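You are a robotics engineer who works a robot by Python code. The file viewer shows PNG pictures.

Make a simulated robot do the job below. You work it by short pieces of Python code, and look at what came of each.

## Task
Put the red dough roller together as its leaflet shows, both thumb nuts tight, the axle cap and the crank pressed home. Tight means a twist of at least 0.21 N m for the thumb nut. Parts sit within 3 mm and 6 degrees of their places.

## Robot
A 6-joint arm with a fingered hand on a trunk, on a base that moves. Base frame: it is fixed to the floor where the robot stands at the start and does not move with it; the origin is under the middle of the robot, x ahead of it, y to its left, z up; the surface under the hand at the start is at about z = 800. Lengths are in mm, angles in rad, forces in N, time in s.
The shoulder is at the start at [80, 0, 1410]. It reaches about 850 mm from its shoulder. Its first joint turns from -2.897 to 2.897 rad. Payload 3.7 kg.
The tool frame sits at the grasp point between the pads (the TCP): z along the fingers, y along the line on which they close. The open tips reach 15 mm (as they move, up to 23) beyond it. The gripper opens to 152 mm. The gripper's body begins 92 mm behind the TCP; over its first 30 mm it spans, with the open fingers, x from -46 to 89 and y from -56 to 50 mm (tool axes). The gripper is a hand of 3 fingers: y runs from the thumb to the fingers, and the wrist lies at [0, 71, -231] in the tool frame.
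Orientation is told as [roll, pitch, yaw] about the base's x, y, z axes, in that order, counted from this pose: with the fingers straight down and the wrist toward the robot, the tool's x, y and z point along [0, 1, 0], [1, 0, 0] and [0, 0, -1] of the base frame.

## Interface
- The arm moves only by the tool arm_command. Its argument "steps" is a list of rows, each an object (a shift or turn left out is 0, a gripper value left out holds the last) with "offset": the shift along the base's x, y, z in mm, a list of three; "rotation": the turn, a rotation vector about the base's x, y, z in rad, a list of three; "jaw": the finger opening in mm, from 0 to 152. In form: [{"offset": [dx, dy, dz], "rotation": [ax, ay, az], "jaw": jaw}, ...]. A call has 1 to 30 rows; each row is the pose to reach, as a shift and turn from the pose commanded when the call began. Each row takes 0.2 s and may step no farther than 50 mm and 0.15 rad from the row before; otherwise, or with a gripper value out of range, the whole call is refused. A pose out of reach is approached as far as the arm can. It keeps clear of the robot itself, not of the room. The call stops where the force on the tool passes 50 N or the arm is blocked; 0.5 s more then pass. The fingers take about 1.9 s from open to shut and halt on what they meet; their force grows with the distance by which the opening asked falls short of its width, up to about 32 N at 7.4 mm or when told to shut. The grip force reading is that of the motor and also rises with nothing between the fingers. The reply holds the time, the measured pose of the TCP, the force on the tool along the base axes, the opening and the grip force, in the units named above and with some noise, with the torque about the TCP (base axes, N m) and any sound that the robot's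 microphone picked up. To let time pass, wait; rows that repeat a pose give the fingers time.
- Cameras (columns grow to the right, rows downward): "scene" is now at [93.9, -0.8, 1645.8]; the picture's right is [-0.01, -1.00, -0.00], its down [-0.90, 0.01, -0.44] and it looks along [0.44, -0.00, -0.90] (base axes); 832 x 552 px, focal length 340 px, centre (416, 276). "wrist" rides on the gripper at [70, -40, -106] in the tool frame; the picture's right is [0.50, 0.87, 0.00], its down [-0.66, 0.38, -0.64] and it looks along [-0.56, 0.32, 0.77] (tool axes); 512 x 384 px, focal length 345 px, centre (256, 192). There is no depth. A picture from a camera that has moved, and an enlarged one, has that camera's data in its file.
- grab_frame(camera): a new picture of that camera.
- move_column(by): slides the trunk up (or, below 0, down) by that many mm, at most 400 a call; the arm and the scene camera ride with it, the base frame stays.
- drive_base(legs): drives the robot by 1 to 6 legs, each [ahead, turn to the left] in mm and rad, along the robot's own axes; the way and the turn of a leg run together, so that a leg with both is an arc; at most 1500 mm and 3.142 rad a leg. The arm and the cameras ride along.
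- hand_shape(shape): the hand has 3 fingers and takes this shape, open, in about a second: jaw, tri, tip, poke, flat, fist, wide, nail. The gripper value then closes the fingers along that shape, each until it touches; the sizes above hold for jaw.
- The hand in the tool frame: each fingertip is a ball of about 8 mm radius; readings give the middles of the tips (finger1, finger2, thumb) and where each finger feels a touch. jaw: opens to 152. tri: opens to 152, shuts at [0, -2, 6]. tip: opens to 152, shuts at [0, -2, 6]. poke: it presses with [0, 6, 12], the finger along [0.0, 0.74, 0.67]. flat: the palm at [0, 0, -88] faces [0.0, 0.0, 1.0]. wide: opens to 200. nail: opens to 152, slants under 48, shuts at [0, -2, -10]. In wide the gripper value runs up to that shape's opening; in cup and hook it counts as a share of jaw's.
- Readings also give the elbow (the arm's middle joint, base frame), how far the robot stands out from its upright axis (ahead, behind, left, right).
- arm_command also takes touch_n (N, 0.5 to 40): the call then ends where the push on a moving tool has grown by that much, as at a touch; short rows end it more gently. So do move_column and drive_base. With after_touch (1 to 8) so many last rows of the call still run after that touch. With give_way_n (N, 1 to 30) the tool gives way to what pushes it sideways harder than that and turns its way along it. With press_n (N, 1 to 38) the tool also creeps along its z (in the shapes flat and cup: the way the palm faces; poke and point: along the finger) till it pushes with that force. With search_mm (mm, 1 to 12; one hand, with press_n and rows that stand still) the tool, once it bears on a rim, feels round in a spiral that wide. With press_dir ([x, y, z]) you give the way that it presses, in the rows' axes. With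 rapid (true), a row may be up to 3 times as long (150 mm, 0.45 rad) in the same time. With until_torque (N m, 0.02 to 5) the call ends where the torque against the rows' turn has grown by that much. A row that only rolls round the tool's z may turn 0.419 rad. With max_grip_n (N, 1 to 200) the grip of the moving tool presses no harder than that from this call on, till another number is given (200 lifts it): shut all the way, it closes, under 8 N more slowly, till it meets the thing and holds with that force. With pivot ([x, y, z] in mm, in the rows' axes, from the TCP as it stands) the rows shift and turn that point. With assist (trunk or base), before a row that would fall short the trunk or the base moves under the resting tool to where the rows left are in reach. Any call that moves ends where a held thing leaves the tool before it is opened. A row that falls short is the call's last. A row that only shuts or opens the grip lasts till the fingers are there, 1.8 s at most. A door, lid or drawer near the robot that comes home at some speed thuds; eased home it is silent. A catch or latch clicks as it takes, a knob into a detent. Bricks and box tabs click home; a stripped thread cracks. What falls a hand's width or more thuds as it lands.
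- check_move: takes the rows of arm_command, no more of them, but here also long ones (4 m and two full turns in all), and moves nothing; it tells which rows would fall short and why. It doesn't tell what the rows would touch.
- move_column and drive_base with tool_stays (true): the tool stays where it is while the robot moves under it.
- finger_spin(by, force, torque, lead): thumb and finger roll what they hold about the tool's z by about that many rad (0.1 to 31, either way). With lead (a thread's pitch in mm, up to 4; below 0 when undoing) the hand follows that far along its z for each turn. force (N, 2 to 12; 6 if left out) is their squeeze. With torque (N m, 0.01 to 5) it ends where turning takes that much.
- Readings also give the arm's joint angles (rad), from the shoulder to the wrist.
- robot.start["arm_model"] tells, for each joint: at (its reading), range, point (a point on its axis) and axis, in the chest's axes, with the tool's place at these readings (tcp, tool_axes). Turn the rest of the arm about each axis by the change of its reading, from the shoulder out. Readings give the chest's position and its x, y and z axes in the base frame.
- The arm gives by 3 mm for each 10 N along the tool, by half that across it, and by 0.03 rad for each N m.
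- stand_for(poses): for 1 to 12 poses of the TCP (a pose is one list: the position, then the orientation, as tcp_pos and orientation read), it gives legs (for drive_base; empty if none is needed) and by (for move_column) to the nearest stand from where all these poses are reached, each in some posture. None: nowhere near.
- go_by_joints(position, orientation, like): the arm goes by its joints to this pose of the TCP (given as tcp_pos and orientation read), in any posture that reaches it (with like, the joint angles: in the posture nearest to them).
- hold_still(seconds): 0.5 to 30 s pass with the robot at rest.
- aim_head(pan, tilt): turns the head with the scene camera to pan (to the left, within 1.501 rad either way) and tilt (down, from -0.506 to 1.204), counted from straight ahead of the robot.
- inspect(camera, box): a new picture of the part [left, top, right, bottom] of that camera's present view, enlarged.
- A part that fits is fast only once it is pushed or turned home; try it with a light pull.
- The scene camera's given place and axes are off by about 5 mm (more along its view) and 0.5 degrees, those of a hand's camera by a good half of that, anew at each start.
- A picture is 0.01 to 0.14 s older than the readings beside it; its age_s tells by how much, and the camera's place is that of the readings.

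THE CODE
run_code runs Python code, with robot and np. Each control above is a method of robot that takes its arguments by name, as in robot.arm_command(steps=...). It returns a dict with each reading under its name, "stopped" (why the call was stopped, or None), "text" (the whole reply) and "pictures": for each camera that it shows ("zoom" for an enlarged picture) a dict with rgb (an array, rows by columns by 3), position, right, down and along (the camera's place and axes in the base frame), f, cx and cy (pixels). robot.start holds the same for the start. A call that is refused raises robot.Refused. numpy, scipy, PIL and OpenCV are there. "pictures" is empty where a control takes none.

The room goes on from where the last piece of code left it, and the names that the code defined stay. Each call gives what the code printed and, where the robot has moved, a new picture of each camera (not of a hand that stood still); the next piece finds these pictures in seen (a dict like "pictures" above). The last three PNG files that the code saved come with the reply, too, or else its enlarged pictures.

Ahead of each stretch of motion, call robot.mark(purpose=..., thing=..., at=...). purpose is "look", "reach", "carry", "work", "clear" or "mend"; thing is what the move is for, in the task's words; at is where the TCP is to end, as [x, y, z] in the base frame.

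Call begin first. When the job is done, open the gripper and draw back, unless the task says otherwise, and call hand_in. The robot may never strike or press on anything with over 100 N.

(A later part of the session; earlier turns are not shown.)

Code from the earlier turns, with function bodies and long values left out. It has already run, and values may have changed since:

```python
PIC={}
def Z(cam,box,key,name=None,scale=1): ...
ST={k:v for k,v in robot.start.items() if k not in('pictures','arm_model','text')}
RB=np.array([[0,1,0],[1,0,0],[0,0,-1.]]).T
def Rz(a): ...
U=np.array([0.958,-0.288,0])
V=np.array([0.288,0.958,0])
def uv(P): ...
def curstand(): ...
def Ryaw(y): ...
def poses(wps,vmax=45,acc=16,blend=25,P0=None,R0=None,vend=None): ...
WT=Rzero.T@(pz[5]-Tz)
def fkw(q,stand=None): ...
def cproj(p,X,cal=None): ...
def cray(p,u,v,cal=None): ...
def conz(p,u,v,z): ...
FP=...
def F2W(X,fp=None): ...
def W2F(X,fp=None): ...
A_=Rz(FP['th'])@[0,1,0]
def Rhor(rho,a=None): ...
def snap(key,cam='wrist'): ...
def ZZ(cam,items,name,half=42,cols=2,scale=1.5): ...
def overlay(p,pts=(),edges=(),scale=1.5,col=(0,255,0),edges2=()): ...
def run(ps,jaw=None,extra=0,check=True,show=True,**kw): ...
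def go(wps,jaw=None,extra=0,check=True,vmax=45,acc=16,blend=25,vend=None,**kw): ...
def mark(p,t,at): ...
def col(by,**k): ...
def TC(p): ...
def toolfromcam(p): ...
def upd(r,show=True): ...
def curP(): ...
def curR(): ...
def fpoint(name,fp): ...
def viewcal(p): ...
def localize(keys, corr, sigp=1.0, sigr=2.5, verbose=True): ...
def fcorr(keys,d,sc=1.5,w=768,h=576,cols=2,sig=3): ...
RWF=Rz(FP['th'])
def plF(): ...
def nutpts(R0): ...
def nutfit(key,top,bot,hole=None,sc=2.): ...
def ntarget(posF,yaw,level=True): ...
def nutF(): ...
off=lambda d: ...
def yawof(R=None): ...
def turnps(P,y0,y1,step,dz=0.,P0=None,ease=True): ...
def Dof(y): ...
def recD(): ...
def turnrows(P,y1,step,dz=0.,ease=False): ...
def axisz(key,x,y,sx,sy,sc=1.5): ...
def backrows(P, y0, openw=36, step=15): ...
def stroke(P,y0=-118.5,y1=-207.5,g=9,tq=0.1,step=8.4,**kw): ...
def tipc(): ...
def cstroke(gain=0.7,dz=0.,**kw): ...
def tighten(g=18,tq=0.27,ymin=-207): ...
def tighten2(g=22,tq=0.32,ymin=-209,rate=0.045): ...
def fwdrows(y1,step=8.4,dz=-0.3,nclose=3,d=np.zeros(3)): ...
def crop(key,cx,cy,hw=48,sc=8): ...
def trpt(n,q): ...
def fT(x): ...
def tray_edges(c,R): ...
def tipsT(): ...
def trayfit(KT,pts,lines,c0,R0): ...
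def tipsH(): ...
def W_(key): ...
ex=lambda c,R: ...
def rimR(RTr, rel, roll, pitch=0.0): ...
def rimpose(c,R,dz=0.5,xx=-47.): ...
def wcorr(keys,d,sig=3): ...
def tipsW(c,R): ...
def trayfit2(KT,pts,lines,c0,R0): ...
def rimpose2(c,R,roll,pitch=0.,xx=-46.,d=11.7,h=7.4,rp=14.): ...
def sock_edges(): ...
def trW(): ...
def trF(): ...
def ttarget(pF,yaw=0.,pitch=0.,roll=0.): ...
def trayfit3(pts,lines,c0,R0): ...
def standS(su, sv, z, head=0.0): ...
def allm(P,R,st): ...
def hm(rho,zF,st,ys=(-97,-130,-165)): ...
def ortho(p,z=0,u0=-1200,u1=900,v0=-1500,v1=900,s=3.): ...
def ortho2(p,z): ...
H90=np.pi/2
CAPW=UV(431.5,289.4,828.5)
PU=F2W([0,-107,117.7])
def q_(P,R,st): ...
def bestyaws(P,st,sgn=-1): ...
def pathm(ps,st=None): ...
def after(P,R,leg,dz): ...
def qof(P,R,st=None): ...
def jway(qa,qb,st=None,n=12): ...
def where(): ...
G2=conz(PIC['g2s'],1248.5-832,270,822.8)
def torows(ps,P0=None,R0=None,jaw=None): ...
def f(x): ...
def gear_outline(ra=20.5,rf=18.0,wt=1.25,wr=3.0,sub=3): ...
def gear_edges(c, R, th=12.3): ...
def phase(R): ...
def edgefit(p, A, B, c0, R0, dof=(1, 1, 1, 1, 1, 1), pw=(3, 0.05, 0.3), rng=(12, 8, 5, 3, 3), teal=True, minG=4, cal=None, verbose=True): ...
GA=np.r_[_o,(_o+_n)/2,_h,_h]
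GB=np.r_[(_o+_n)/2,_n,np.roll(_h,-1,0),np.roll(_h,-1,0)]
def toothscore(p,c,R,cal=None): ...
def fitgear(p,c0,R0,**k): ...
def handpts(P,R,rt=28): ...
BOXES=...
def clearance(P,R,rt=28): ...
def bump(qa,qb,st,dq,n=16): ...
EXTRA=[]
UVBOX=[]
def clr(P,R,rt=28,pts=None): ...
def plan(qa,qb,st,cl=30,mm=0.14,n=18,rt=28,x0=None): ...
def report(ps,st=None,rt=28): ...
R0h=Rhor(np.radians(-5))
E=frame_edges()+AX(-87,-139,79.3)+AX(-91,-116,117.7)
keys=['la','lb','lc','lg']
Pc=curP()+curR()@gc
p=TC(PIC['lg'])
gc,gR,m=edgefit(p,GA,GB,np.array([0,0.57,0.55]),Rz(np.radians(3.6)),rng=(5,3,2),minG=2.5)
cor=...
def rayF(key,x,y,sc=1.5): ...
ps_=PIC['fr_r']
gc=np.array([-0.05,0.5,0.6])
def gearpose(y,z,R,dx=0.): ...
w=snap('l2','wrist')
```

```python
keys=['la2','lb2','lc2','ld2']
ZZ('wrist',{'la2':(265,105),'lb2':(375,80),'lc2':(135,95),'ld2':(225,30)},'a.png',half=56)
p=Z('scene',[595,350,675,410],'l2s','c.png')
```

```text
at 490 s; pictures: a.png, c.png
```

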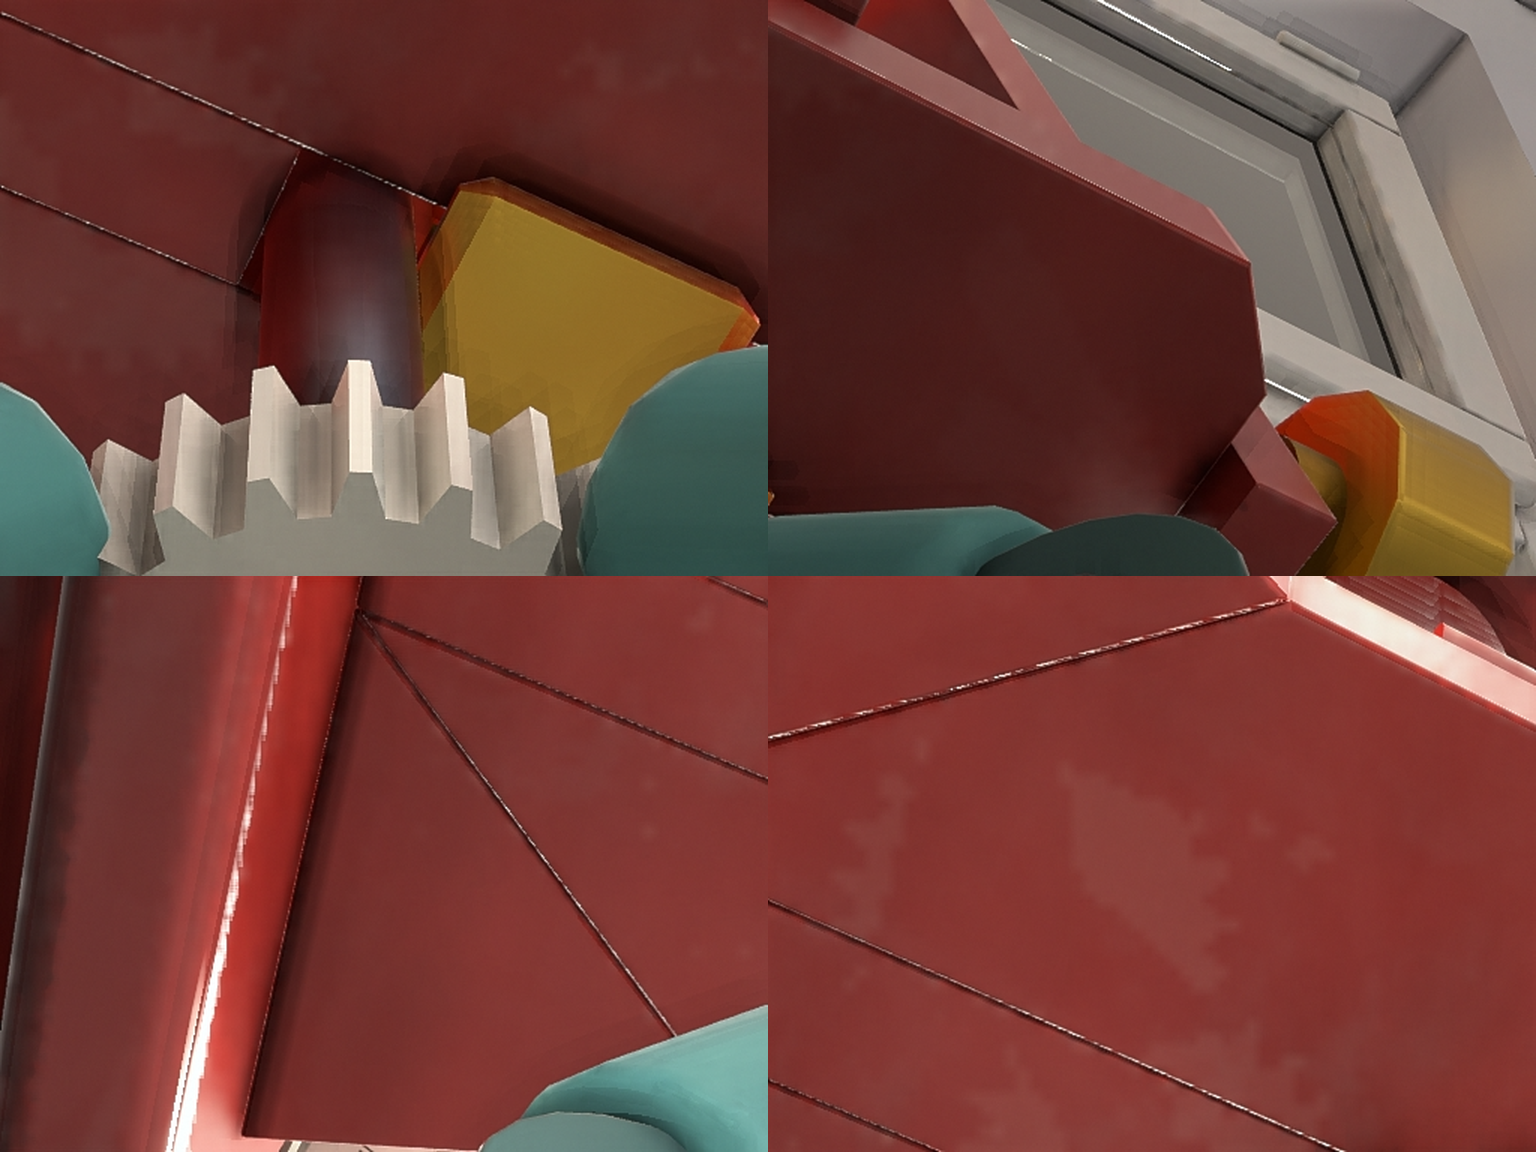

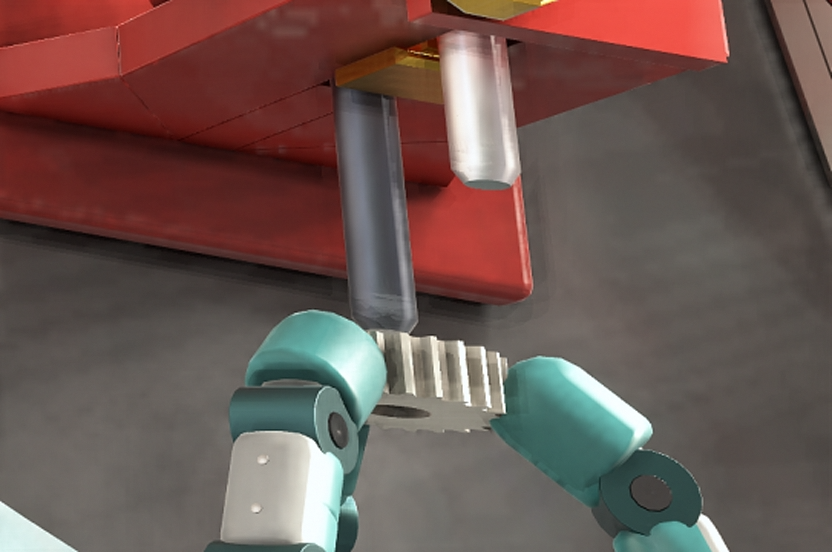

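```python
cor=fcorr(keys,[('F.R.ch.o.n',(1250,263)),('F.R.top.o.n',(1266,393)),('F.R.ch.i.n',(1205,203)),('F.R.foot.o.f',(243,1135)),('F.R.knee.o.n',(1286,600)),('F.R.slot.o.n',(300,148)),('F.R.slot.o.f',(237,285))])
localize(keys,cor,sigp=2.5,sigr=4)
print('gear F',W2F(curP()+curR()@gc).round(2),(RWF.T@curR()[:,2]).round(3))
# scene check: hole centre on the gear's near face against the axle's line
p=PIC['l2s']; off=cproj(p,F2W([0,-139.7,79.4]))[0]-[386,330]
print('axle tip px',cproj(p,F2W([0,-139.7,79.4])),'hole px',cproj(p,curP()+curR()@gc),'axle root',cproj(p,F2W([0,-91,79.4])))
overlay(p,pts=[curP()+curR()@gc],edges=E,edges2=gear_edges(curP()+curR()@gc,curR()@gR),scale=1.5).save('c.png')
```

```text
view res [-0.2  0.3  0.1 -0.1  0.6  1.2  0.7  0.4 -0.3  0.   0.2 -1.6 -0.8 -0.2] err [ 3.4 -0.6  2.6 -0.6  3.2  3.9] shift [-0.45  2.33  3.97]
gear F [   0.07 -156.     79.73] [0.002 1.    0.003]
axle tip px [[384.624 323.548]] hole px [[393.408 403.205]] axle root [[363.037  94.907]]
at 490 s; pictures: c.png
```

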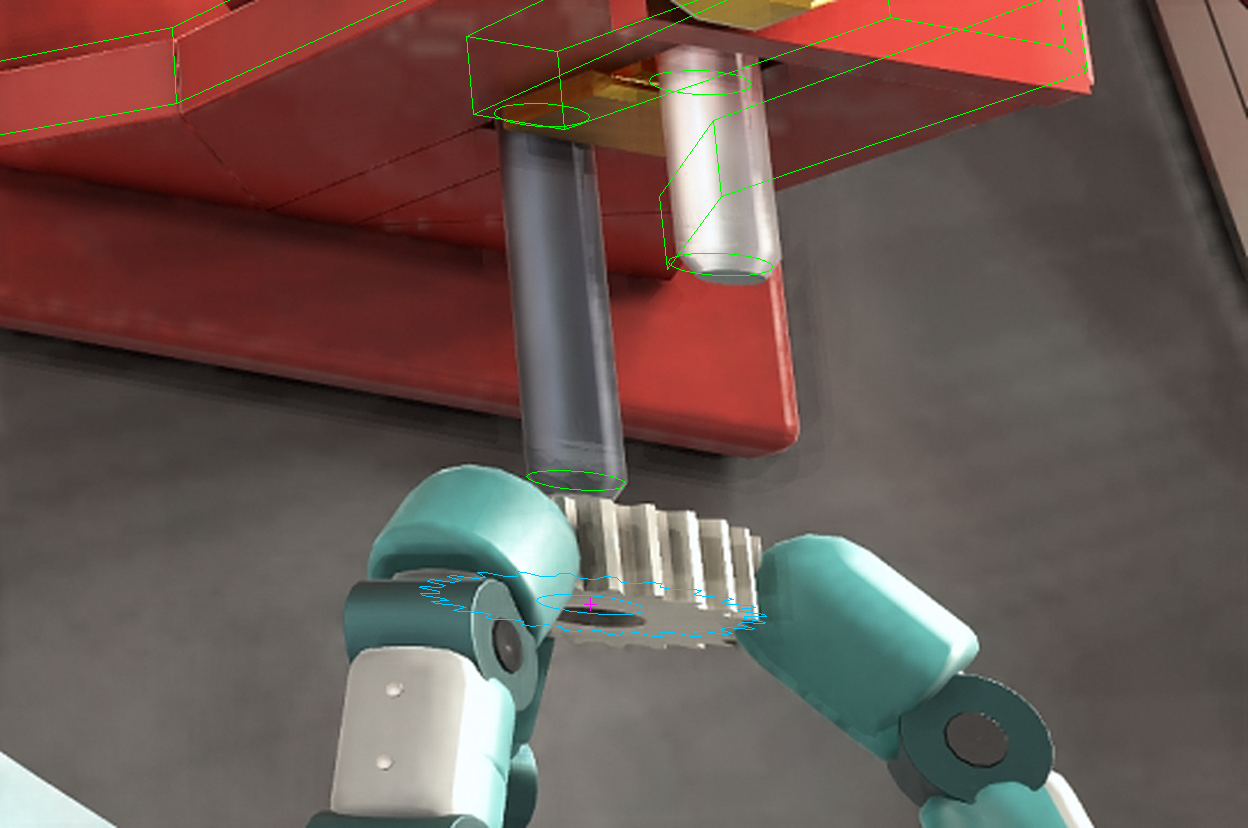

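```python
OFFS=curP()-toolfromcam(snap('t','wrist'))[0]
tgt=gearpose(-100.5,79.4,R0h); P0=curP()
ps=[(gearpose(-151,79.4,R0h),R0h)]+[(gearpose(y,79.4,R0h),R0h) for y in np.r_[np.arange(-146,-107,5.),-107,-104.5,-102.5,-100.5]]
r=run(ps,touch_n=5)
print('gear F',W2F(curP()+OFFS+curR()@gc).round(2),'force F',(RWF.T@np.array(r['contact_force'])).round(1))
p=Z('scene',[595,340,675,400],'l3s','c.png')
```

```text
t 493.4 stop: None | P [ 382.5 -296.1  884.9] ori [ 1.579 -1.483 -0.488] F [-1.1, -0.9, 0.4] T [-0.02, 0.0, -0.01] w 34.3 gf 11.7
    {'touch': [[17.1, 8.6, 6.4], [-15.1, 9.6, 6.7], [-0.8, -18.3, 4.4]], "joints allow a turn about the tool's z of": [0.698, -1.222]}
gear F [  -0.72 -104.34   80.3 ] force F [-0.6 -1.3  0.4]
at 493 s; pictures: scene, wrist, c.png
```

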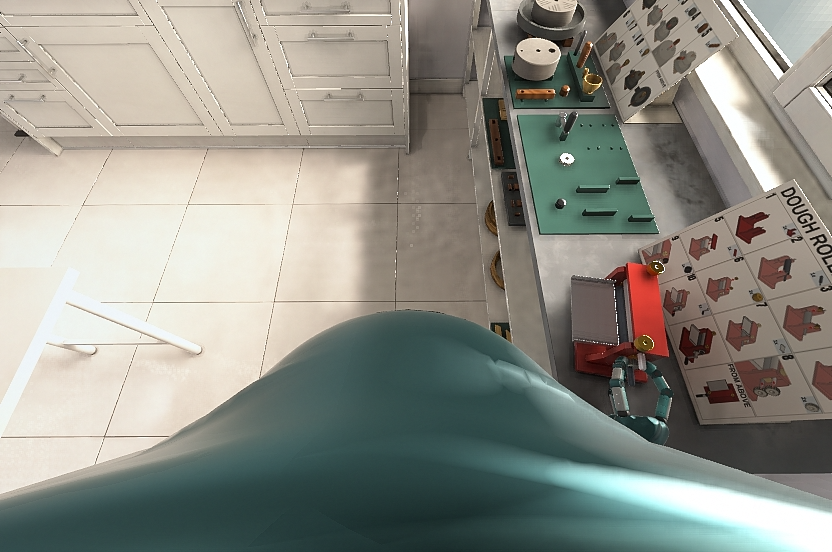

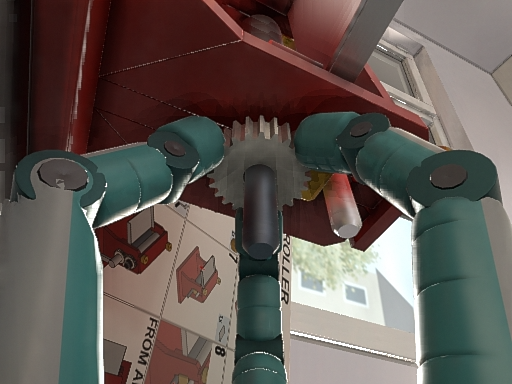

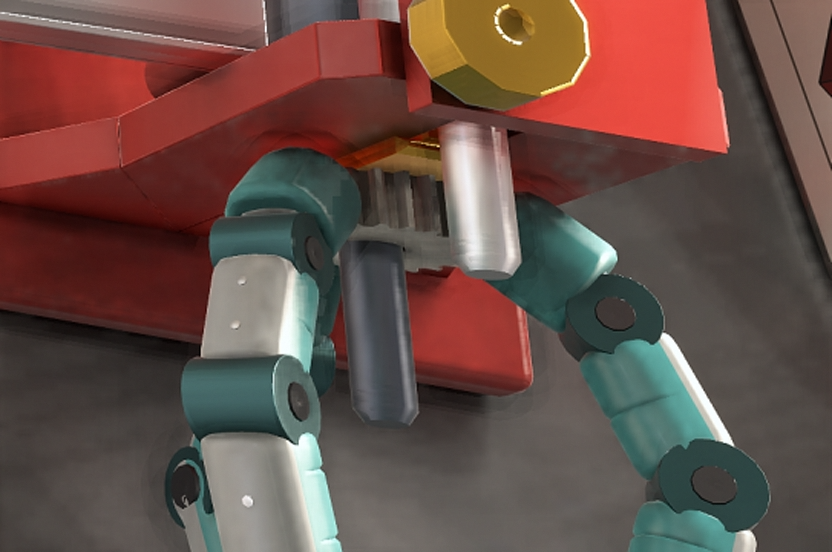

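```python
print(r['text'][:600])
keys=['la3','lb3','lc3','ld3']
ZZ('wrist',{'la3':(258,165),'lb3':(325,200),'lc3':(245,40),'ld3':(260,230)},'a.png',half=56)
p=PIC['l3s']; print([(y,cproj(p,F2W([0,y,79.4]))[0].round()) for y in (-101,-103,-105,-139.7)], cproj(p,F2W(fpoint('F.R.knee.o.n',FP))))
```

```text
time_s: 493.4
tcp_pos: [384.0, -296.1, 885.9]
orientation: [1.574, -1.481, -0.483]
contact_force: [-1.1, -0.9, 0.4]
wrist_torque: [-0.02, 0.0, -0.01]
gripper_width: 34.3
grip_force: 11.7
shape: jaw
fingertips: [[20.5, 12.2, 5.5], [-20.6, 11.9, 6.0], [0.5, -24.5, 4.9]]
touch: [[17.1, 8.6, 6.4], [-15.1, 9.6, 6.7], [-0.8, -18.3, 4.4]]
joint angles: [1.78, 0.347, 0.0, 1.058, 0.871, -1.541, -1.648]
elbow: [63.7, -379.8, 1036.9]
joints allow a turn about the tool's z of: [0.698, -1.222]
trunk travel left (down, up): [-702.0, 138.0]
robot x, y, heading: [-93.2, -384.4, 1.275]
stands out: [268.0, 268.
[(-101, array([368., 232.])), (-103, array([369., 241.])), (-105, array([370., 250.])), (-139.7, array([386., 414.]))] [[118.908 159.842]]
at 493 s; pictures: a.png
```

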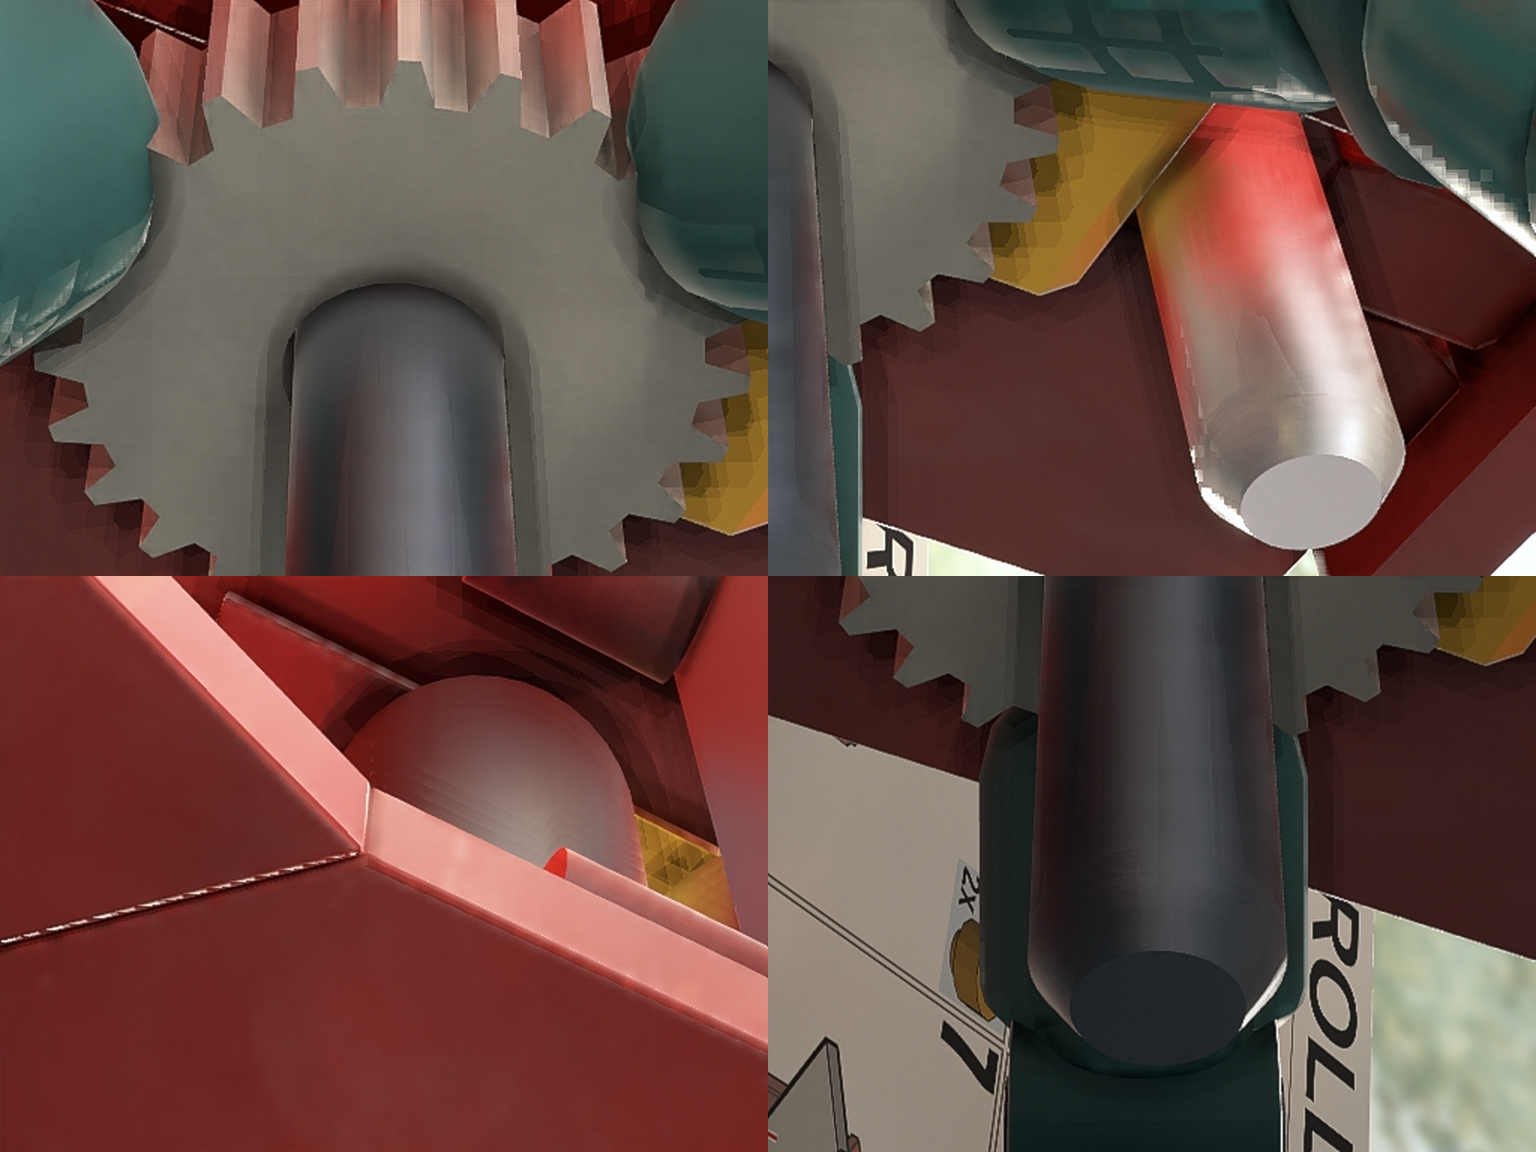

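```python
cor=fcorr(keys,[('F.R.knee.o.n',(364,852)),('F.R.knee.i.n',(371,783)),(F2W([0,-139.7,79.45]),(1158,1008)),(F2W([0,-117.7,117.7]),(1311,502))])
localize(keys,cor,sigp=3,sigr=4)
p=TC(PIC['la3']); c_,R_,m=edgefit(p,GA[:192],GB[:192],gc,gR,rng=(5,3,2),minG=2.0); print(c_.round(2),R_[:,2].round(3),phase(R_))
print('gear F',W2F(curP()+curR()@gc).round(2))
# flange corner (upper far) from this view and the first one
o1,d1=rayF('la',433,382); o2,d2=rayF('lb3',1041-768,293)
def tri(o1,d1,o2,d2):
    t=np.linalg.lstsq(np.c_[d1,-d2],o2-o1,rcond=None)[0]; return o1+t[0]*d1,o2+t[1]*d2
print(tri(o1,d1,o2,d2))
print(tri(*rayF('la',335,84),*rayF('la2',497,194)))
```

```text
view res [-0.2  0.2 -0.4 -0.1  0.2 -2.3  0.5  2.7] err [ 2.2 -2.   3.6 -6.7  2.3  3.9] shift [0.3  3.52 2.9 ]
edgefit n 121 med 0.46
[-0.4   0.69  1.02] [0.003 0.002 1.   ] 2.2459407531878153
gear F [   0.03 -103.16   79.24]
(array([ 11.167, -91.77 , 109.739]), array([ 11.115, -91.767, 109.803]))
(array([-10.377, -90.442,  87.986]), array([-10.532, -90.43 ,  88.169]))
at 493 s; pictures: none, as the robot has not moved
```

```python
def clr(P,R,rt=28,pts=None,_c=clr if clr.__code__.co_argcount==4 else None):
    X,rad=handpts(P,R,rt)
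    for x_,r_ in EXTRA: X=np.r_[X,[P+R@np.array(x_,float)]]; rad=np.r_[rad,r_]
    if pts is not None:
        W=P+R@WT; E_=pts[3]; X=np.r_[X,[W+(E_-W)*t for t in (.25,.5,.75,1)]]; rad=np.r_[rad,50,55,60,75]
    F=W2F(X); d=[np.linalg.norm(np.maximum(0,np.maximum(np.array(a)-F,F-np.array(b))),axis=1)-np.maximum(0,np.minimum(F-np.array(a),np.array(b)-F).min(1))-rad for a,b in BOXES]
    Q=np.c_[X@U,X@V,X[:,2]]
    for a,b in [((343,-360,700),(900,2000,811))]+UVBOX: d.append(np.linalg.norm(np.maximum(0,np.maximum(np.array(a)-Q,Q-np.array(b))),axis=1)-rad)
    d.append(np.hypot(np.maximum(0,(610-Q[:,0])*0.925+(Q[:,2]-809)*0.38),np.maximum(0,np.maximum(-271-Q[:,1],Q[:,1]-148)))-rad)
    return np.min(d,axis=0)
def report(ps,st=None,rt=28):
    st=curstand() if st is None else st
    print(len(ps),'marg',[m[0] if m else None for m in pathm(ps,st)]); print([uv(p).round().astype(int).tolist() for p,_ in ps])
    cs=[clr(P,R,rt,fkw(qof(P,R,st),st)[2]) for P,R in ps]; print('clr',[(int(c.min()),int(c.argmin())) for c in cs]); return [c.min() for c in cs]
R60=Rhor(np.radians(60))
for sv in (-70,-100,-130,-160):
  for z in (1240,1280):
    st=standS(23,sv,z,H90)
    print(sv,z,'ins',q_(PU,R60,st)[1],q_(F2W([0,-185,117.7]),R60,st),'cap',[b for b in bestyaws(CAPW+[0,0,4],st) if b[2]<0][-4:])
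for sv in (40,60,90):
  for z in (1240,1280): print('g2',sv,z,[b for b in bestyaws(G2+[0,0,4],standS(23,sv,z,H90)) if b[2]<0])
```

```text
-70 1240 ins 0.42 (array([ 2.47,  0.68,  0.  ,  0.89,  1.24, -1.66, -2.75]), 0.25) cap [(140, 0.19, -2.0), (150, 0.25, -2.2), (160, 0.3, -2.3), (170, 0.35, -2.5)]
-70 1280 ins 0.29 (array([ 2.47,  0.73,  0.  ,  0.63,  1.23, -1.59, -2.95]), 0.05) cap [(140, 0.27, -1.9), (150, 0.34, -2.1), (160, 0.4, -2.3), (170, 0.43, -2.5)]
-100 1240 ins 0.45 (array([ 2.43,  0.58,  0.  ,  1.08,  1.25, -1.65, -2.66]), 0.34) cap [(140, 0.24, -1.9), (150, 0.3, -2.1), (160, 0.35, -2.3), (170, 0.4, -2.5)]
-100 1280 ins 0.36 (array([ 2.43,  0.6 ,  0.  ,  0.89,  1.24, -1.59, -2.82]), 0.18) cap [(140, 0.32, -1.8), (150, 0.38, -2.0), (160, 0.44, -2.2), (170, 0.49, -2.4)]
-130 1240 ins 0.49 (array([ 2.39,  0.5 ,  0.  ,  1.23,  1.25, -1.63, -2.58]), 0.38) cap [(140, 0.3, -1.8), (150, 0.36, -2.0), (160, 0.41, -2.2), (170, 0.46, -2.4)]
-130 1280 ins 0.41 (array([ 2.39,  0.51,  0.  ,  1.06,  1.24, -1.58, -2.73]), 0.27) cap [(140, 0.38, -1.7), (150, 0.45, -1.9), (160, 0.5, -2.1), (170, 0.55, -2.3)]
-160 1240 ins 0.53 (array([ 2.35,  0.43,  0.  ,  1.35,  1.24, -1.6 , -2.52]), 0.41) cap [(-170, 0.23, -2.7), (150, 0.43, -1.9), (160, 0.49, -2.1), (170, 0.54, -2.3)]
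-160 1280 ins 0.46 (array([ 2.35,  0.43,  0.  ,  1.19,  1.24, -1.55, -2.66]), 0.34) cap [(-180, 0.45, -2.4), (-170, 0.26, -2.6), (160, 0.32, -1.9), (170, 0.57, -2.2)]
g2 40 1240 [(-180, 0.32, -2.6), (-170, 0.13, -2.8), (150, 0.36, -1.9), (160, 0.56, -2.2), (170, 0.49, -2.4)]
g2 40 1280 [(-180, 0.35, -2.5), (-170, 0.16, -2.8), (170, 0.49, -2.3)]
g2 60 1240 [(-180, 0.27, -2.6), (-170, 0.1, -2.9), (140, 0.41, -1.8), (150, 0.46, -2.0), (160, 0.51, -2.2), (170, 0.45, -2.4)]
g2 60 1280 [(-180, 0.31, -2.6), (-170, 0.12, -2.8), (150, 0.37, -1.9), (160, 0.59, -2.1), (170, 0.49, -2.4)]
g2 90 1240 [(-180, 0.22, -2.7), (120, 0.23, -1.6), (130, 0.28, -1.8), (140, 0.34, -2.0), (150, 0.4, -2.1), (160, 0.45, -2.3), (170, 0.38, -2.5)]
g2 90 1280 [(-180, 0.25, -2.7), (130, 0.31, -1.6), (140, 0.43, -1.9), (150, 0.49, -2.1), (160, 0.54, -2.3), (170, 0.42, -2.5)]
at 493 s; pictures: none, as the robot has not moved
```

```python
upd(robot.arm_command(steps=[{'jaw':34.3}]),False) if False else None
ST['P'],ST['R']=toolfromcam(snap('t','wrist'))
st=curstand(); sh=uv(np.array(ST['chest position']))[1]+79.9
DRV=65-sh; DZ=1260-st[3]; print(DRV,DZ)
Rg=Ryaw(np.radians(155)); HOV=G2+[0,0,55]
HT=HOV-V*DRV-[0,0,DZ]
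BOXES.append(((-21,-104,58),(21,-90,100)))
Pb=curP()-A_*62
qa=qof(Pb,R0h); qb=qof(HT,Rg); print(qa.round(2),qb.round(2),uv(HT))
wp=[(Pb,R0h)]+plan(qa,qb,st,cl=35,rt=38)+[(HT,Rg)]; ps=poses(wp,vmax=44,acc=11,vend=15,blend=15); cs=report(ps,rt=38)
print([W2F(p).round().tolist() for p,_ in ps[:6]])
```

```text
379.813 -81.29999999999995
[ 1.93  0.37  0.    1.02  0.84 -1.65 -1.76] [ 0.77  0.91  0.    0.91 -0.56 -1.39 -2.22] [480.878  69.951 959.1  ]
21 marg [0.44, 0.41, 0.36, 0.34, 0.32, 0.3, 0.28, 0.26, 0.24, 0.23, 0.24, 0.27, 0.32, 0.38, 0.44, 0.5, 0.54, 0.57, 0.6, 0.61, 0.62]
[[450, -184, 885], [446, -205, 885], [446, -234, 889], [477, -245, 914], [505, -249, 941], [525, -245, 966], [537, -233, 986], [544, -213, 1001], [546, -186, 1011], [546, -153, 1019], [545, -115, 1026], [545, -74, 1033], [544, -33, 1039], [543, 5, 1043], [539, 35, 1042], [531, 57, 1035], [521, 70, 1021], [509, 75, 1002], [495, 74, 981], [486, 71, 966], [481, 70, 959]]
clr [(-23, 0), (-23, 0), (-4, 0), (20, 0), (48, 0), (50, 0), (49, 0), (42, 1), (34, 1), (35, 1), (35, 0), (34, 0), (34, 0), (34, 0), (36, 0), (38, 1), (29, 1), (17, 1), (8, 1), (2, 1), (0, 1)]
[[-0.0, -118.0, 76.0], [-0.0, -139.0, 76.0], [5.0, -168.0, 80.0], [38.0, -173.0, 105.0], [66.0, -172.0, 132.0], [85.0, -164.0, 157.0]]
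at 493 s; pictures: none, as the robot has not moved
```

```python
HOV=G2+[0,0,115]; HT=HOV-V*DRV-[0,0,DZ]; qb=qof(HT,Rg)
wp=[(Pb,R0h)]+plan(qa,qb,st,cl=35,rt=38)+[(HT,Rg)]; ps=poses(wp,vmax=44,acc=11,vend=15,blend=15); cs=report(ps,rt=38)
assert min(cs[4:])>25 and W2F(ps[2][0])[1]<-160
mark('clear','gear',Pb)
r=upd(robot.arm_command(steps=[{'jaw':54}])); print(ST['fingertips'],r.get('touch'))
p=Z('wrist',[190,105,326,225],'lrel','b.png')
```

```text
21 marg [0.44, 0.41, 0.36, 0.32, 0.29, 0.27, 0.24, 0.22, 0.21, 0.2, 0.19, 0.2, 0.2, 0.22, 0.24, 0.27, 0.31, 0.36, 0.41, 0.45, 0.47]
[[450, -184, 885], [446, -204, 885], [444, -235, 888], [466, -247, 908], [487, -256, 929], [505, -258, 952], [520, -252, 973], [530, -235, 991], [536, -209, 1005], [538, -177, 1016], [538, -144, 1026], [536, -111, 1035], [534, -80, 1044], [531, -51, 1053], [528, -25, 1060], [523, -1, 1063], [516, 20, 1061], [507, 39, 1051], [495, 55, 1037], [486, 65, 1025], [481, 70, 1019]]
clr [(-23, 0), (-23, 0), (-4, 0), (13, 0), (39, 0), (57, 0), (55, 0), (47, 0), (37, 0), (32, 1), (34, 0), (35, 0), (39, 0), (43, 0), (48, 0), (50, 0), (47, 0), (40, 0), (33, 0), (29, 1), (24, 1)]
Traceback (most recent call last):
  File "code226", line 3, in <module>
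    assert min(cs[4:])>25 and W2F(ps[2][0])[1]<-160
           ^^^^^^^^^^^^^^^^^^^^^^^^^^^^^^^^^^^^^^^^
AssertionError
at 493 s; pictures: none, as the robot has not moved
```

```python
mark('clear','gear',Pb)
r=upd(robot.arm_command(steps=[{'jaw':54}])); print(ST['fingertips'],r.get('touch'))
p=Z('wrist',[190,105,326,225],'lrel','b.png')
if r.get('touch') is None or all(t is None for t in r['touch']):
    ps=poses([(curP()-A_*62,R0h)]+wp[1:],vmax=44,acc=11,vend=15,blend=15)
    mark('reach','gear',G2+[0,0,4])
    r=run(ps,jaw=(6,60)); where()
    Z('scene',[595,330,685,400],'l4s','c.png')
```

```text
t 494.7 stop: None | P [ 385.  -295.1  884. ] ori [ 1.559 -1.48  -0.46 ] F [-0.2, 0.5, -0.2] T [0.0, 0.02, 0.0] w 54.3 gf 0.0
    {'mean force': [-0.79, -0.19, 0.32], "joints allow a turn about the tool's z of": [0.698, -1.222]}
[[30.2, 17.5, 5.8], [-30.4, 16.8, 6.4], [0.6, -34.8, 5.8]] None
t 499.6 stop: None | P [ 480.3  -69.7 1021. ] ori [-0.001  0.001  2.711] F [0.0, 0.4, 0.3] T [-0.01, -0.03, -0.01] w 60.8 gf 0.0
    {"joints allow a turn about the tool's z of": [0.698, -0.698]}
base uv [  21.4 -395.1] head 1.567 chest head 1.564 shoulder [  23.6 -314.2 1341.3] TCP [ 480.2   71.6 1021. ] out [543.0, 268.0, 304.0, 533.0]
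at 500 s; pictures: scene, wrist, b.png, c.png
```

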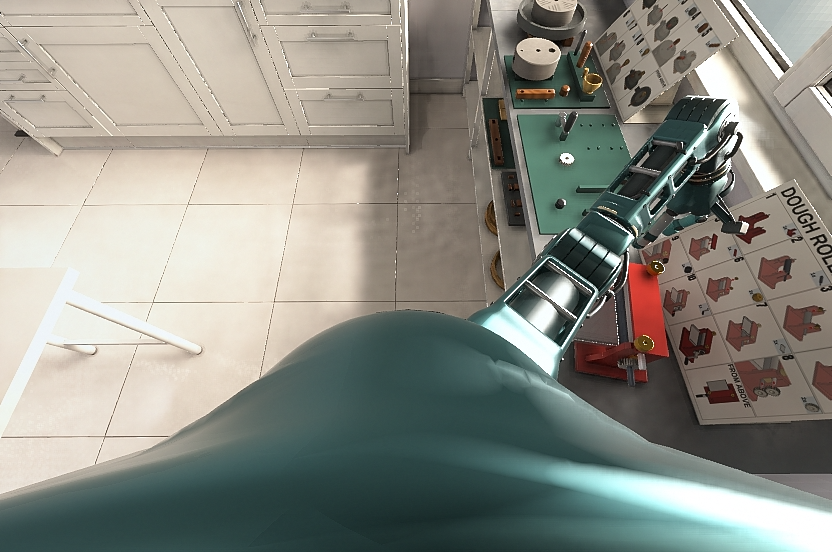

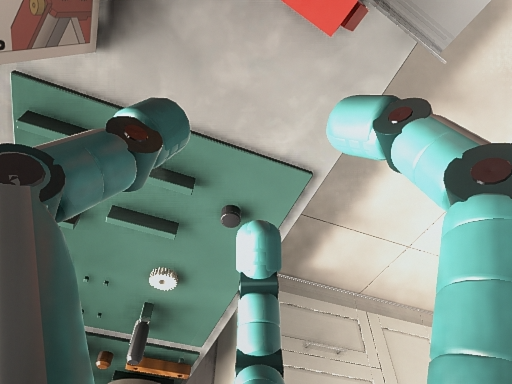

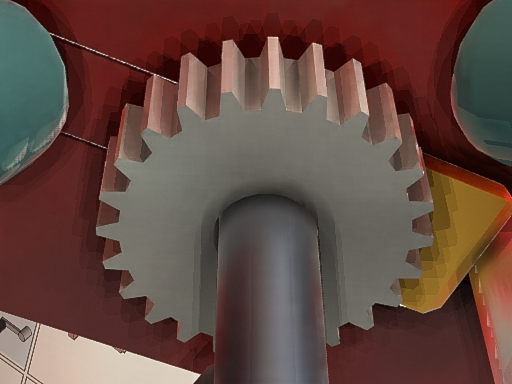

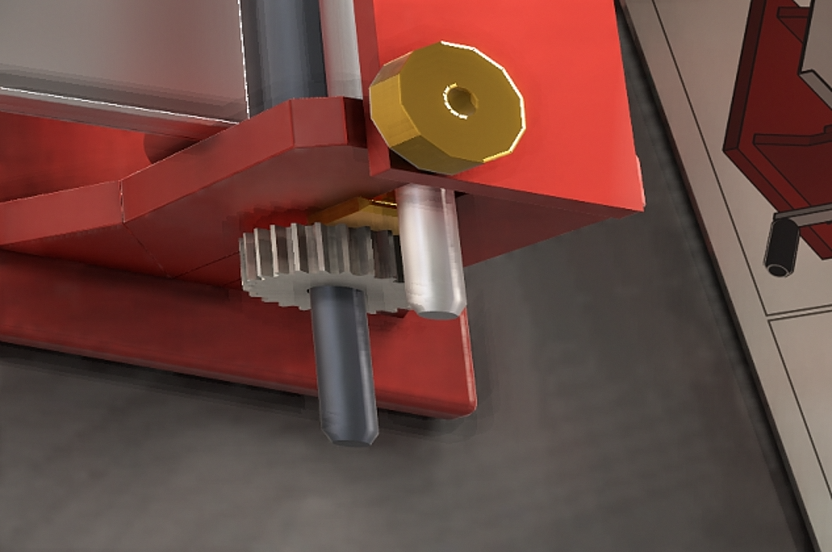

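```python
r=upd(robot.drive_base(legs=[[float(DRV),0]])); where()
if r['stopped'] is None:
    r=col(DZ); where()
    w=snap('g2h','wrist'); q=cproj(w,G2)[0]; print(q)
    p=Z('wrist',[int(q[0]-44),int(q[1]-33),int(q[0]+44),int(q[1]+33)],'g2z')
    c,Rq=fitgear(p,G2,RB,teal=False,dof=(1,1,0,0,0,1),rng=(30,20,12,8,5,3),pw=(10,0.05,0.3)); overlay(p,edges=gear_edges(c,Rq),scale=1.5).save('b.png')
```

```text
t 501.8 stop: None | P [ 593.1  297.5 1020.1] ori [0.005 0.002 2.708] F [0.3, 0.2, 0.0] T [-0.05, 0.01, 0.01] w 60.8 gf 0.0
base uv [ 28.1 -11.6] head 1.568 chest head 1.564 shoulder [  25.8   70.1 1341.4] TCP [ 482.6  455.8 1020.1] out [545.0, 268.0, 304.0, 533.0]
t 503.4 stop: None | P [593.  294.9 940.6] ori [-0.003  0.001  2.71 ] F [-0.3, 0.4, -0.6] T [0.02, -0.02, 0.04] w 60.8 gf 0.0
base uv [ 28.2 -12. ] head 1.568 chest head 1.564 shoulder [  26.1   65.8 1261.7] TCP [483.1 453.3 940.6] out [543.0, 268.0, 304.0, 533.0]
[263.305  62.63 ]
med 0.28 amp 181 c [590.15 294.26 822.8 ] axis [ 0.  0. -1.] phase 1.9
at 503 s; pictures: scene, wrist, b.png
```

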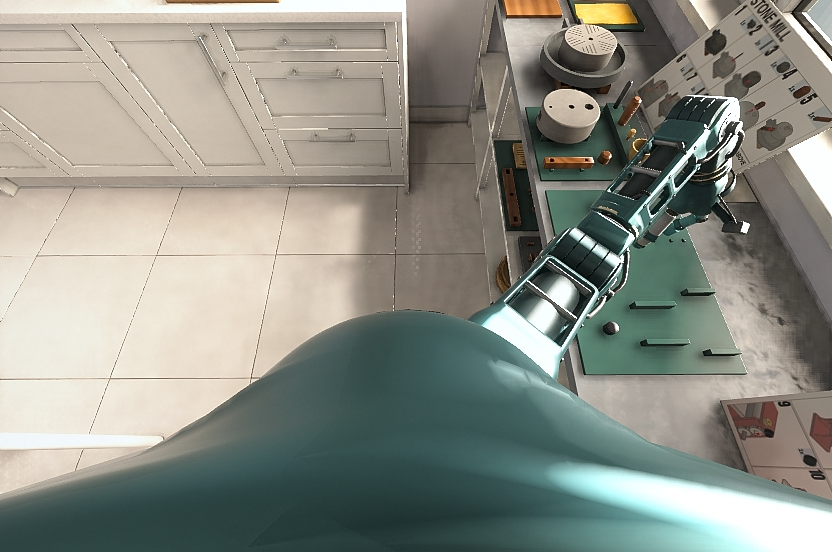

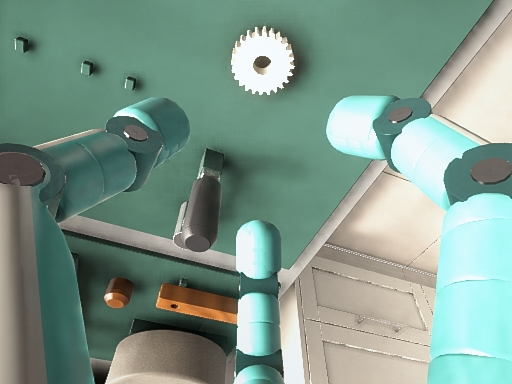

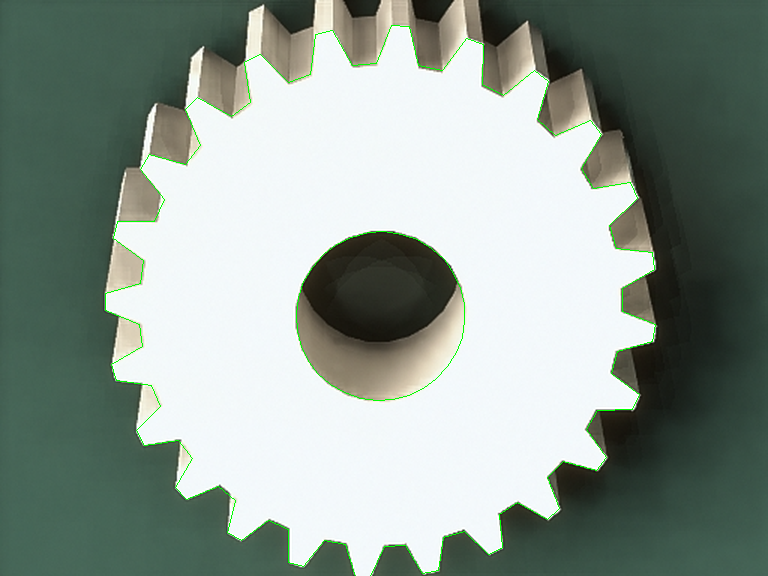

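```python
G2=c.copy(); Pg=G2+[0,0,4.3]
mark('reach','gear',Pg)
ps=poses([(Pg+[0,0,25],Rg),(Pg,Rg)],vmax=35,acc=14,vend=4,blend=10)
r=run(ps,jaw=(0,50)); print(ST['fingertips'],r.get('touch'))
p=TC(Z('wrist',[190,105,326,225],'g2d')); c,Rq=fitgear(p,curR().T@(G2-curP()),np.eye(3)); overlay(p,edges=gear_edges(c,Rq),scale=1.5).save('b.png')
```

```text
t 505.4 stop: None | P [589.9 293.7 826.9] ori [-0.001 -0.001  2.709] F [0.3, 0.6, 0.1] T [0.01, -0.02, 0.0] w 50.0 gf 0.0
    {"joints allow a turn about the tool's z of": [0.175, -0.698]}
[[29.4, 16.8, 6.1], [-28.9, 16.5, 5.4], [0.0, -33.5, 5.8]] None
med 0.28 amp 176 c [-0.14 -0.52  3.23] axis [ 0.001 -0.001  1.   ] phase 3.4
at 505 s; pictures: scene, wrist, b.png
```

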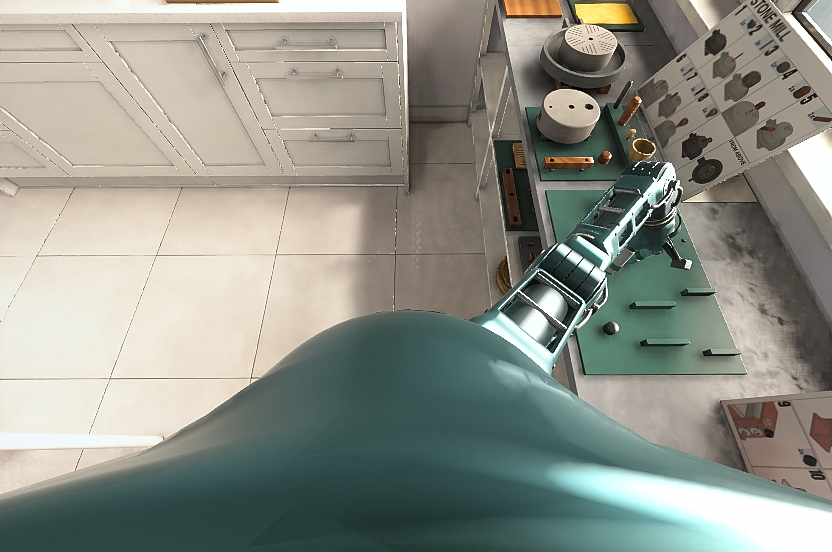

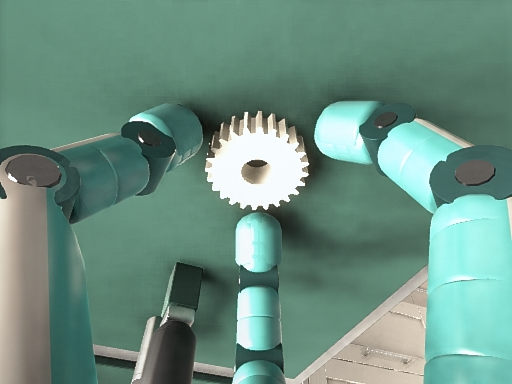

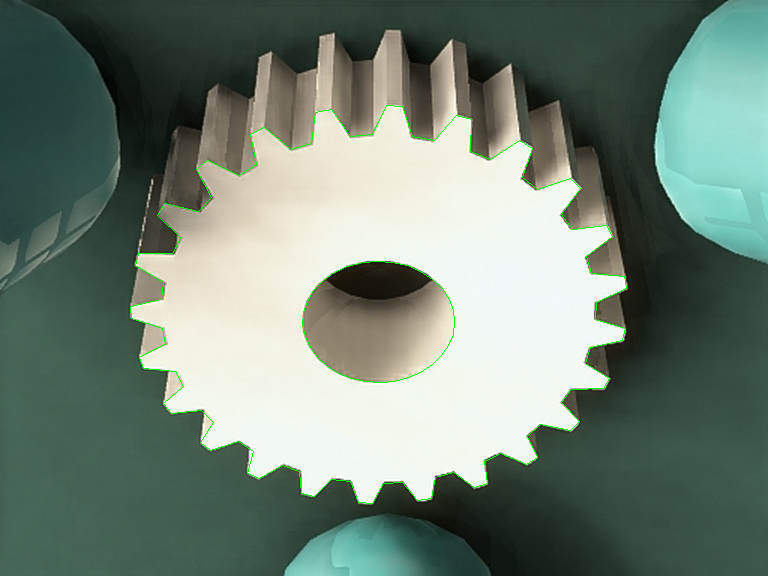

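```python
r=upd(robot.arm_command(steps=[{'jaw':0}]*3,max_grip_n=12)); print(ST['fingertips'],r.get('touch'))
p=TC(Z('wrist',[190,105,326,225],'g2g')); gc,gR=fitgear(p,c,Rq); overlay(p,edges=gear_edges(gc,gR),scale=1.5).save('b.png')
# phase of the lower gear on its axle
pl=PIC['lrel']; cl_,Rl_,m=edgefit(TC(pl),GA[:192],GB[:192],np.array([-0.3,0.6,1.0]),Rz(np.radians(2.3)),rng=(6,4,3,2),minG=2.0)
Rw=pl['state']['R']@Rl_; tF=RWF.T@Rw[:,0]; phL=np.degrees(np.arctan2(tF[0],tF[2]))%15; print('lower gear: tooth at',phL,'deg from up toward far',cl_)
def upperphase(rho):
    t=RWF.T@Rhor(np.radians(rho))@gR[:,0]; return np.degrees(np.arctan2(t[0],-t[2]))%15
print([(rho,round(float((upperphase(rho)-phL)%15),1)) for rho in range(52,70,2)])
```

```text
t 506.9 stop: None | P [590.  293.7 826.9] ori [-0.001 -0.001  2.709] F [-0.1, 0.1, -0.8] T [0.03, 0.01, 0.01] w 33.8 gf 11.2
    {'mean force': [-0.14, -0.01, 0.02], 'touch': [[15.6, 10.4, 6.1], [-15.9, 9.1, 6.0], [0.7, -18.8, 4.8]], "joints allow a turn about the tool's z of": [0.175, -0.698]}
[[21.1, 12.0, 6.0], [-20.8, 11.6, 5.7], [0.2, -24.3, 5.3]] [[15.6, 10.4, 6.1], [-15.9, 9.1, 6.0], [0.7, -18.8, 4.8]]
med 0.27 amp 117 c [-0.04  0.06  2.72] axis [-0.001 -0.001  1.   ] phase 4.8
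edgefit n 176 med 0.45
lower gear: tooth at 7.7900939343010265 deg from up toward far [ 0.44   0.945 -0.642]
[(52, 9.4), (54, 11.4), (56, 13.4), (58, 0.4), (60, 2.4), (62, 4.4), (64, 6.4), (66, 8.4), (68, 10.4)]
at 507 s; pictures: scene, wrist, b.png
```

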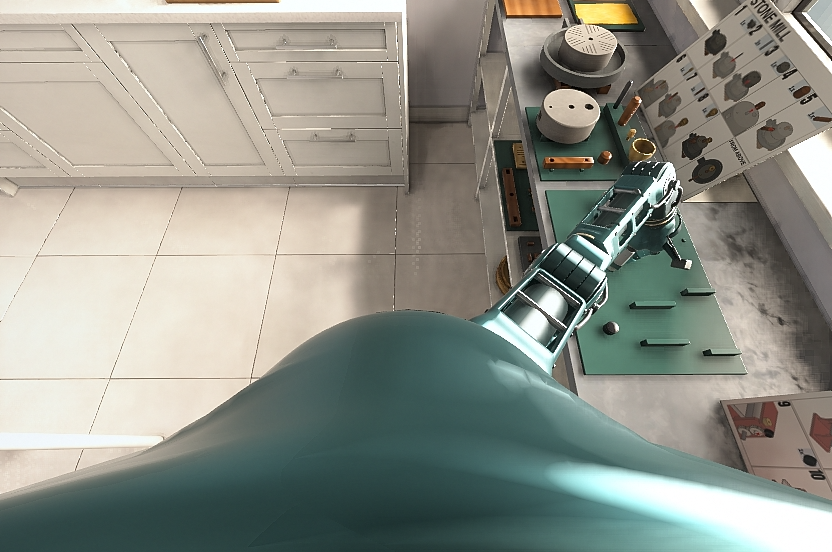

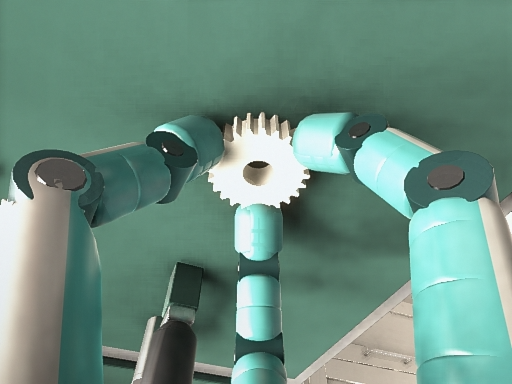

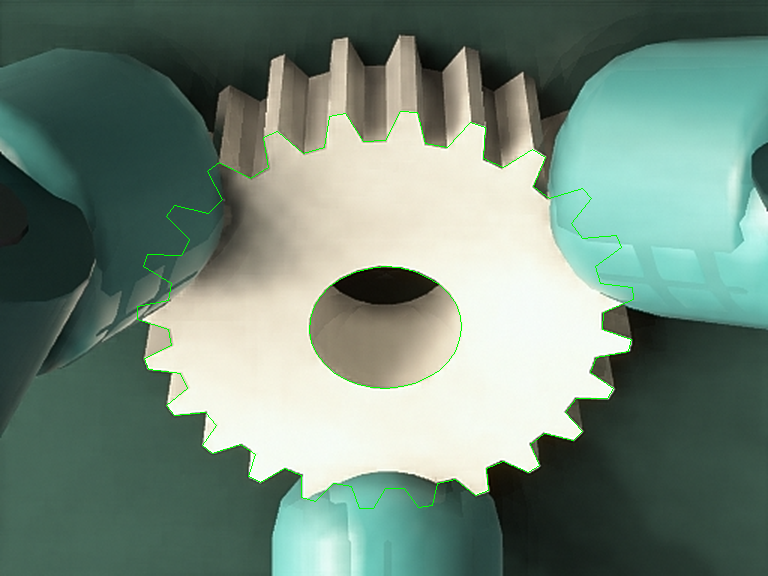

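```python
Ru=Rhor(np.radians(65)); PREU=gearpose(-182,116,Ru)
P1=curP()+[0,0,110]; R1=curR()
P2,R2,st2=after(P1,R1,(-200,0),0)
wp=plan(qof(P2,R2,st2),qof(PREU,Ru,st2),st2,cl=35)+[(PREU,Ru)]; ps=poses(wp,P0=P2,R0=R2,vmax=44,acc=15,vend=10); cs=report(ps,st2)
assert min(cs[:-2])>25
mark('carry','gear',gearpose(-103.5,117.7,Ru))
r=go([(P1,R1)],vmax=40,acc=8,vend=14)
if r['stopped'] is None and ST['gripper_width']>30:
    r=upd(robot.drive_base(legs=[[-200,0]])); where()
```

```text
18 marg [0.47, 0.47, 0.48, 0.48, 0.48, 0.49, 0.49, 0.47, 0.44, 0.42, 0.39, 0.36, 0.33, 0.3, 0.29, 0.27, 0.27, 0.26]
[[490, 242, 940], [510, 222, 946], [536, 192, 955], [558, 158, 964], [575, 121, 969], [585, 81, 972], [591, 40, 972], [592, -1, 972], [590, -43, 973], [586, -84, 974], [578, -124, 975], [565, -163, 974], [545, -199, 971], [519, -227, 961], [489, -243, 948], [463, -248, 937], [446, -250, 929], [438, -250, 925]]
clr [(94, 0), (101, 0), (87, 7), (65, 6), (51, 6), (33, 4), (32, 1), (35, 6), (36, 6), (40, 6), (41, 4), (37, 1), (32, 1), (32, 0), (38, 0), (25, 7), (12, 7), (5, 7)]
t 508.5 stop: None | P [589.5 294.4 935.2] ori [-0.003  0.001  2.709] F [0.3, 0.0, 0.3] T [-0.02, 0.02, 0.01] w 33.8 gf 12.0
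    {'touch': [[15.8, 10.1, 5.5], [-16.1, 9.2, 6.5], [0.7, -19.3, 4.7]], "joints allow a turn about the tool's z of": [0.698, -0.698]}
t 510.4 stop: None | P [530.2 103.1 936.5] ori [0.003 0.002 2.711] F [-0.1, 1.0, -0.4] T [0.02, 0.0, 0.0] w 33.8 gf 12.0
    {'touch': [[17.0, 9.4, 6.0], [-16.2, 9.0, 5.3], [0.1, -18.4, 5.6]]}
base uv [  27.5 -209.9] head 1.568 chest head 1.566 shoulder [  25.6 -134.2 1259.8] TCP [478.3 251.5 936.5] out [531.0, 268.0, 304.0, 522.0]
at 510 s; pictures: scene, wrist
```

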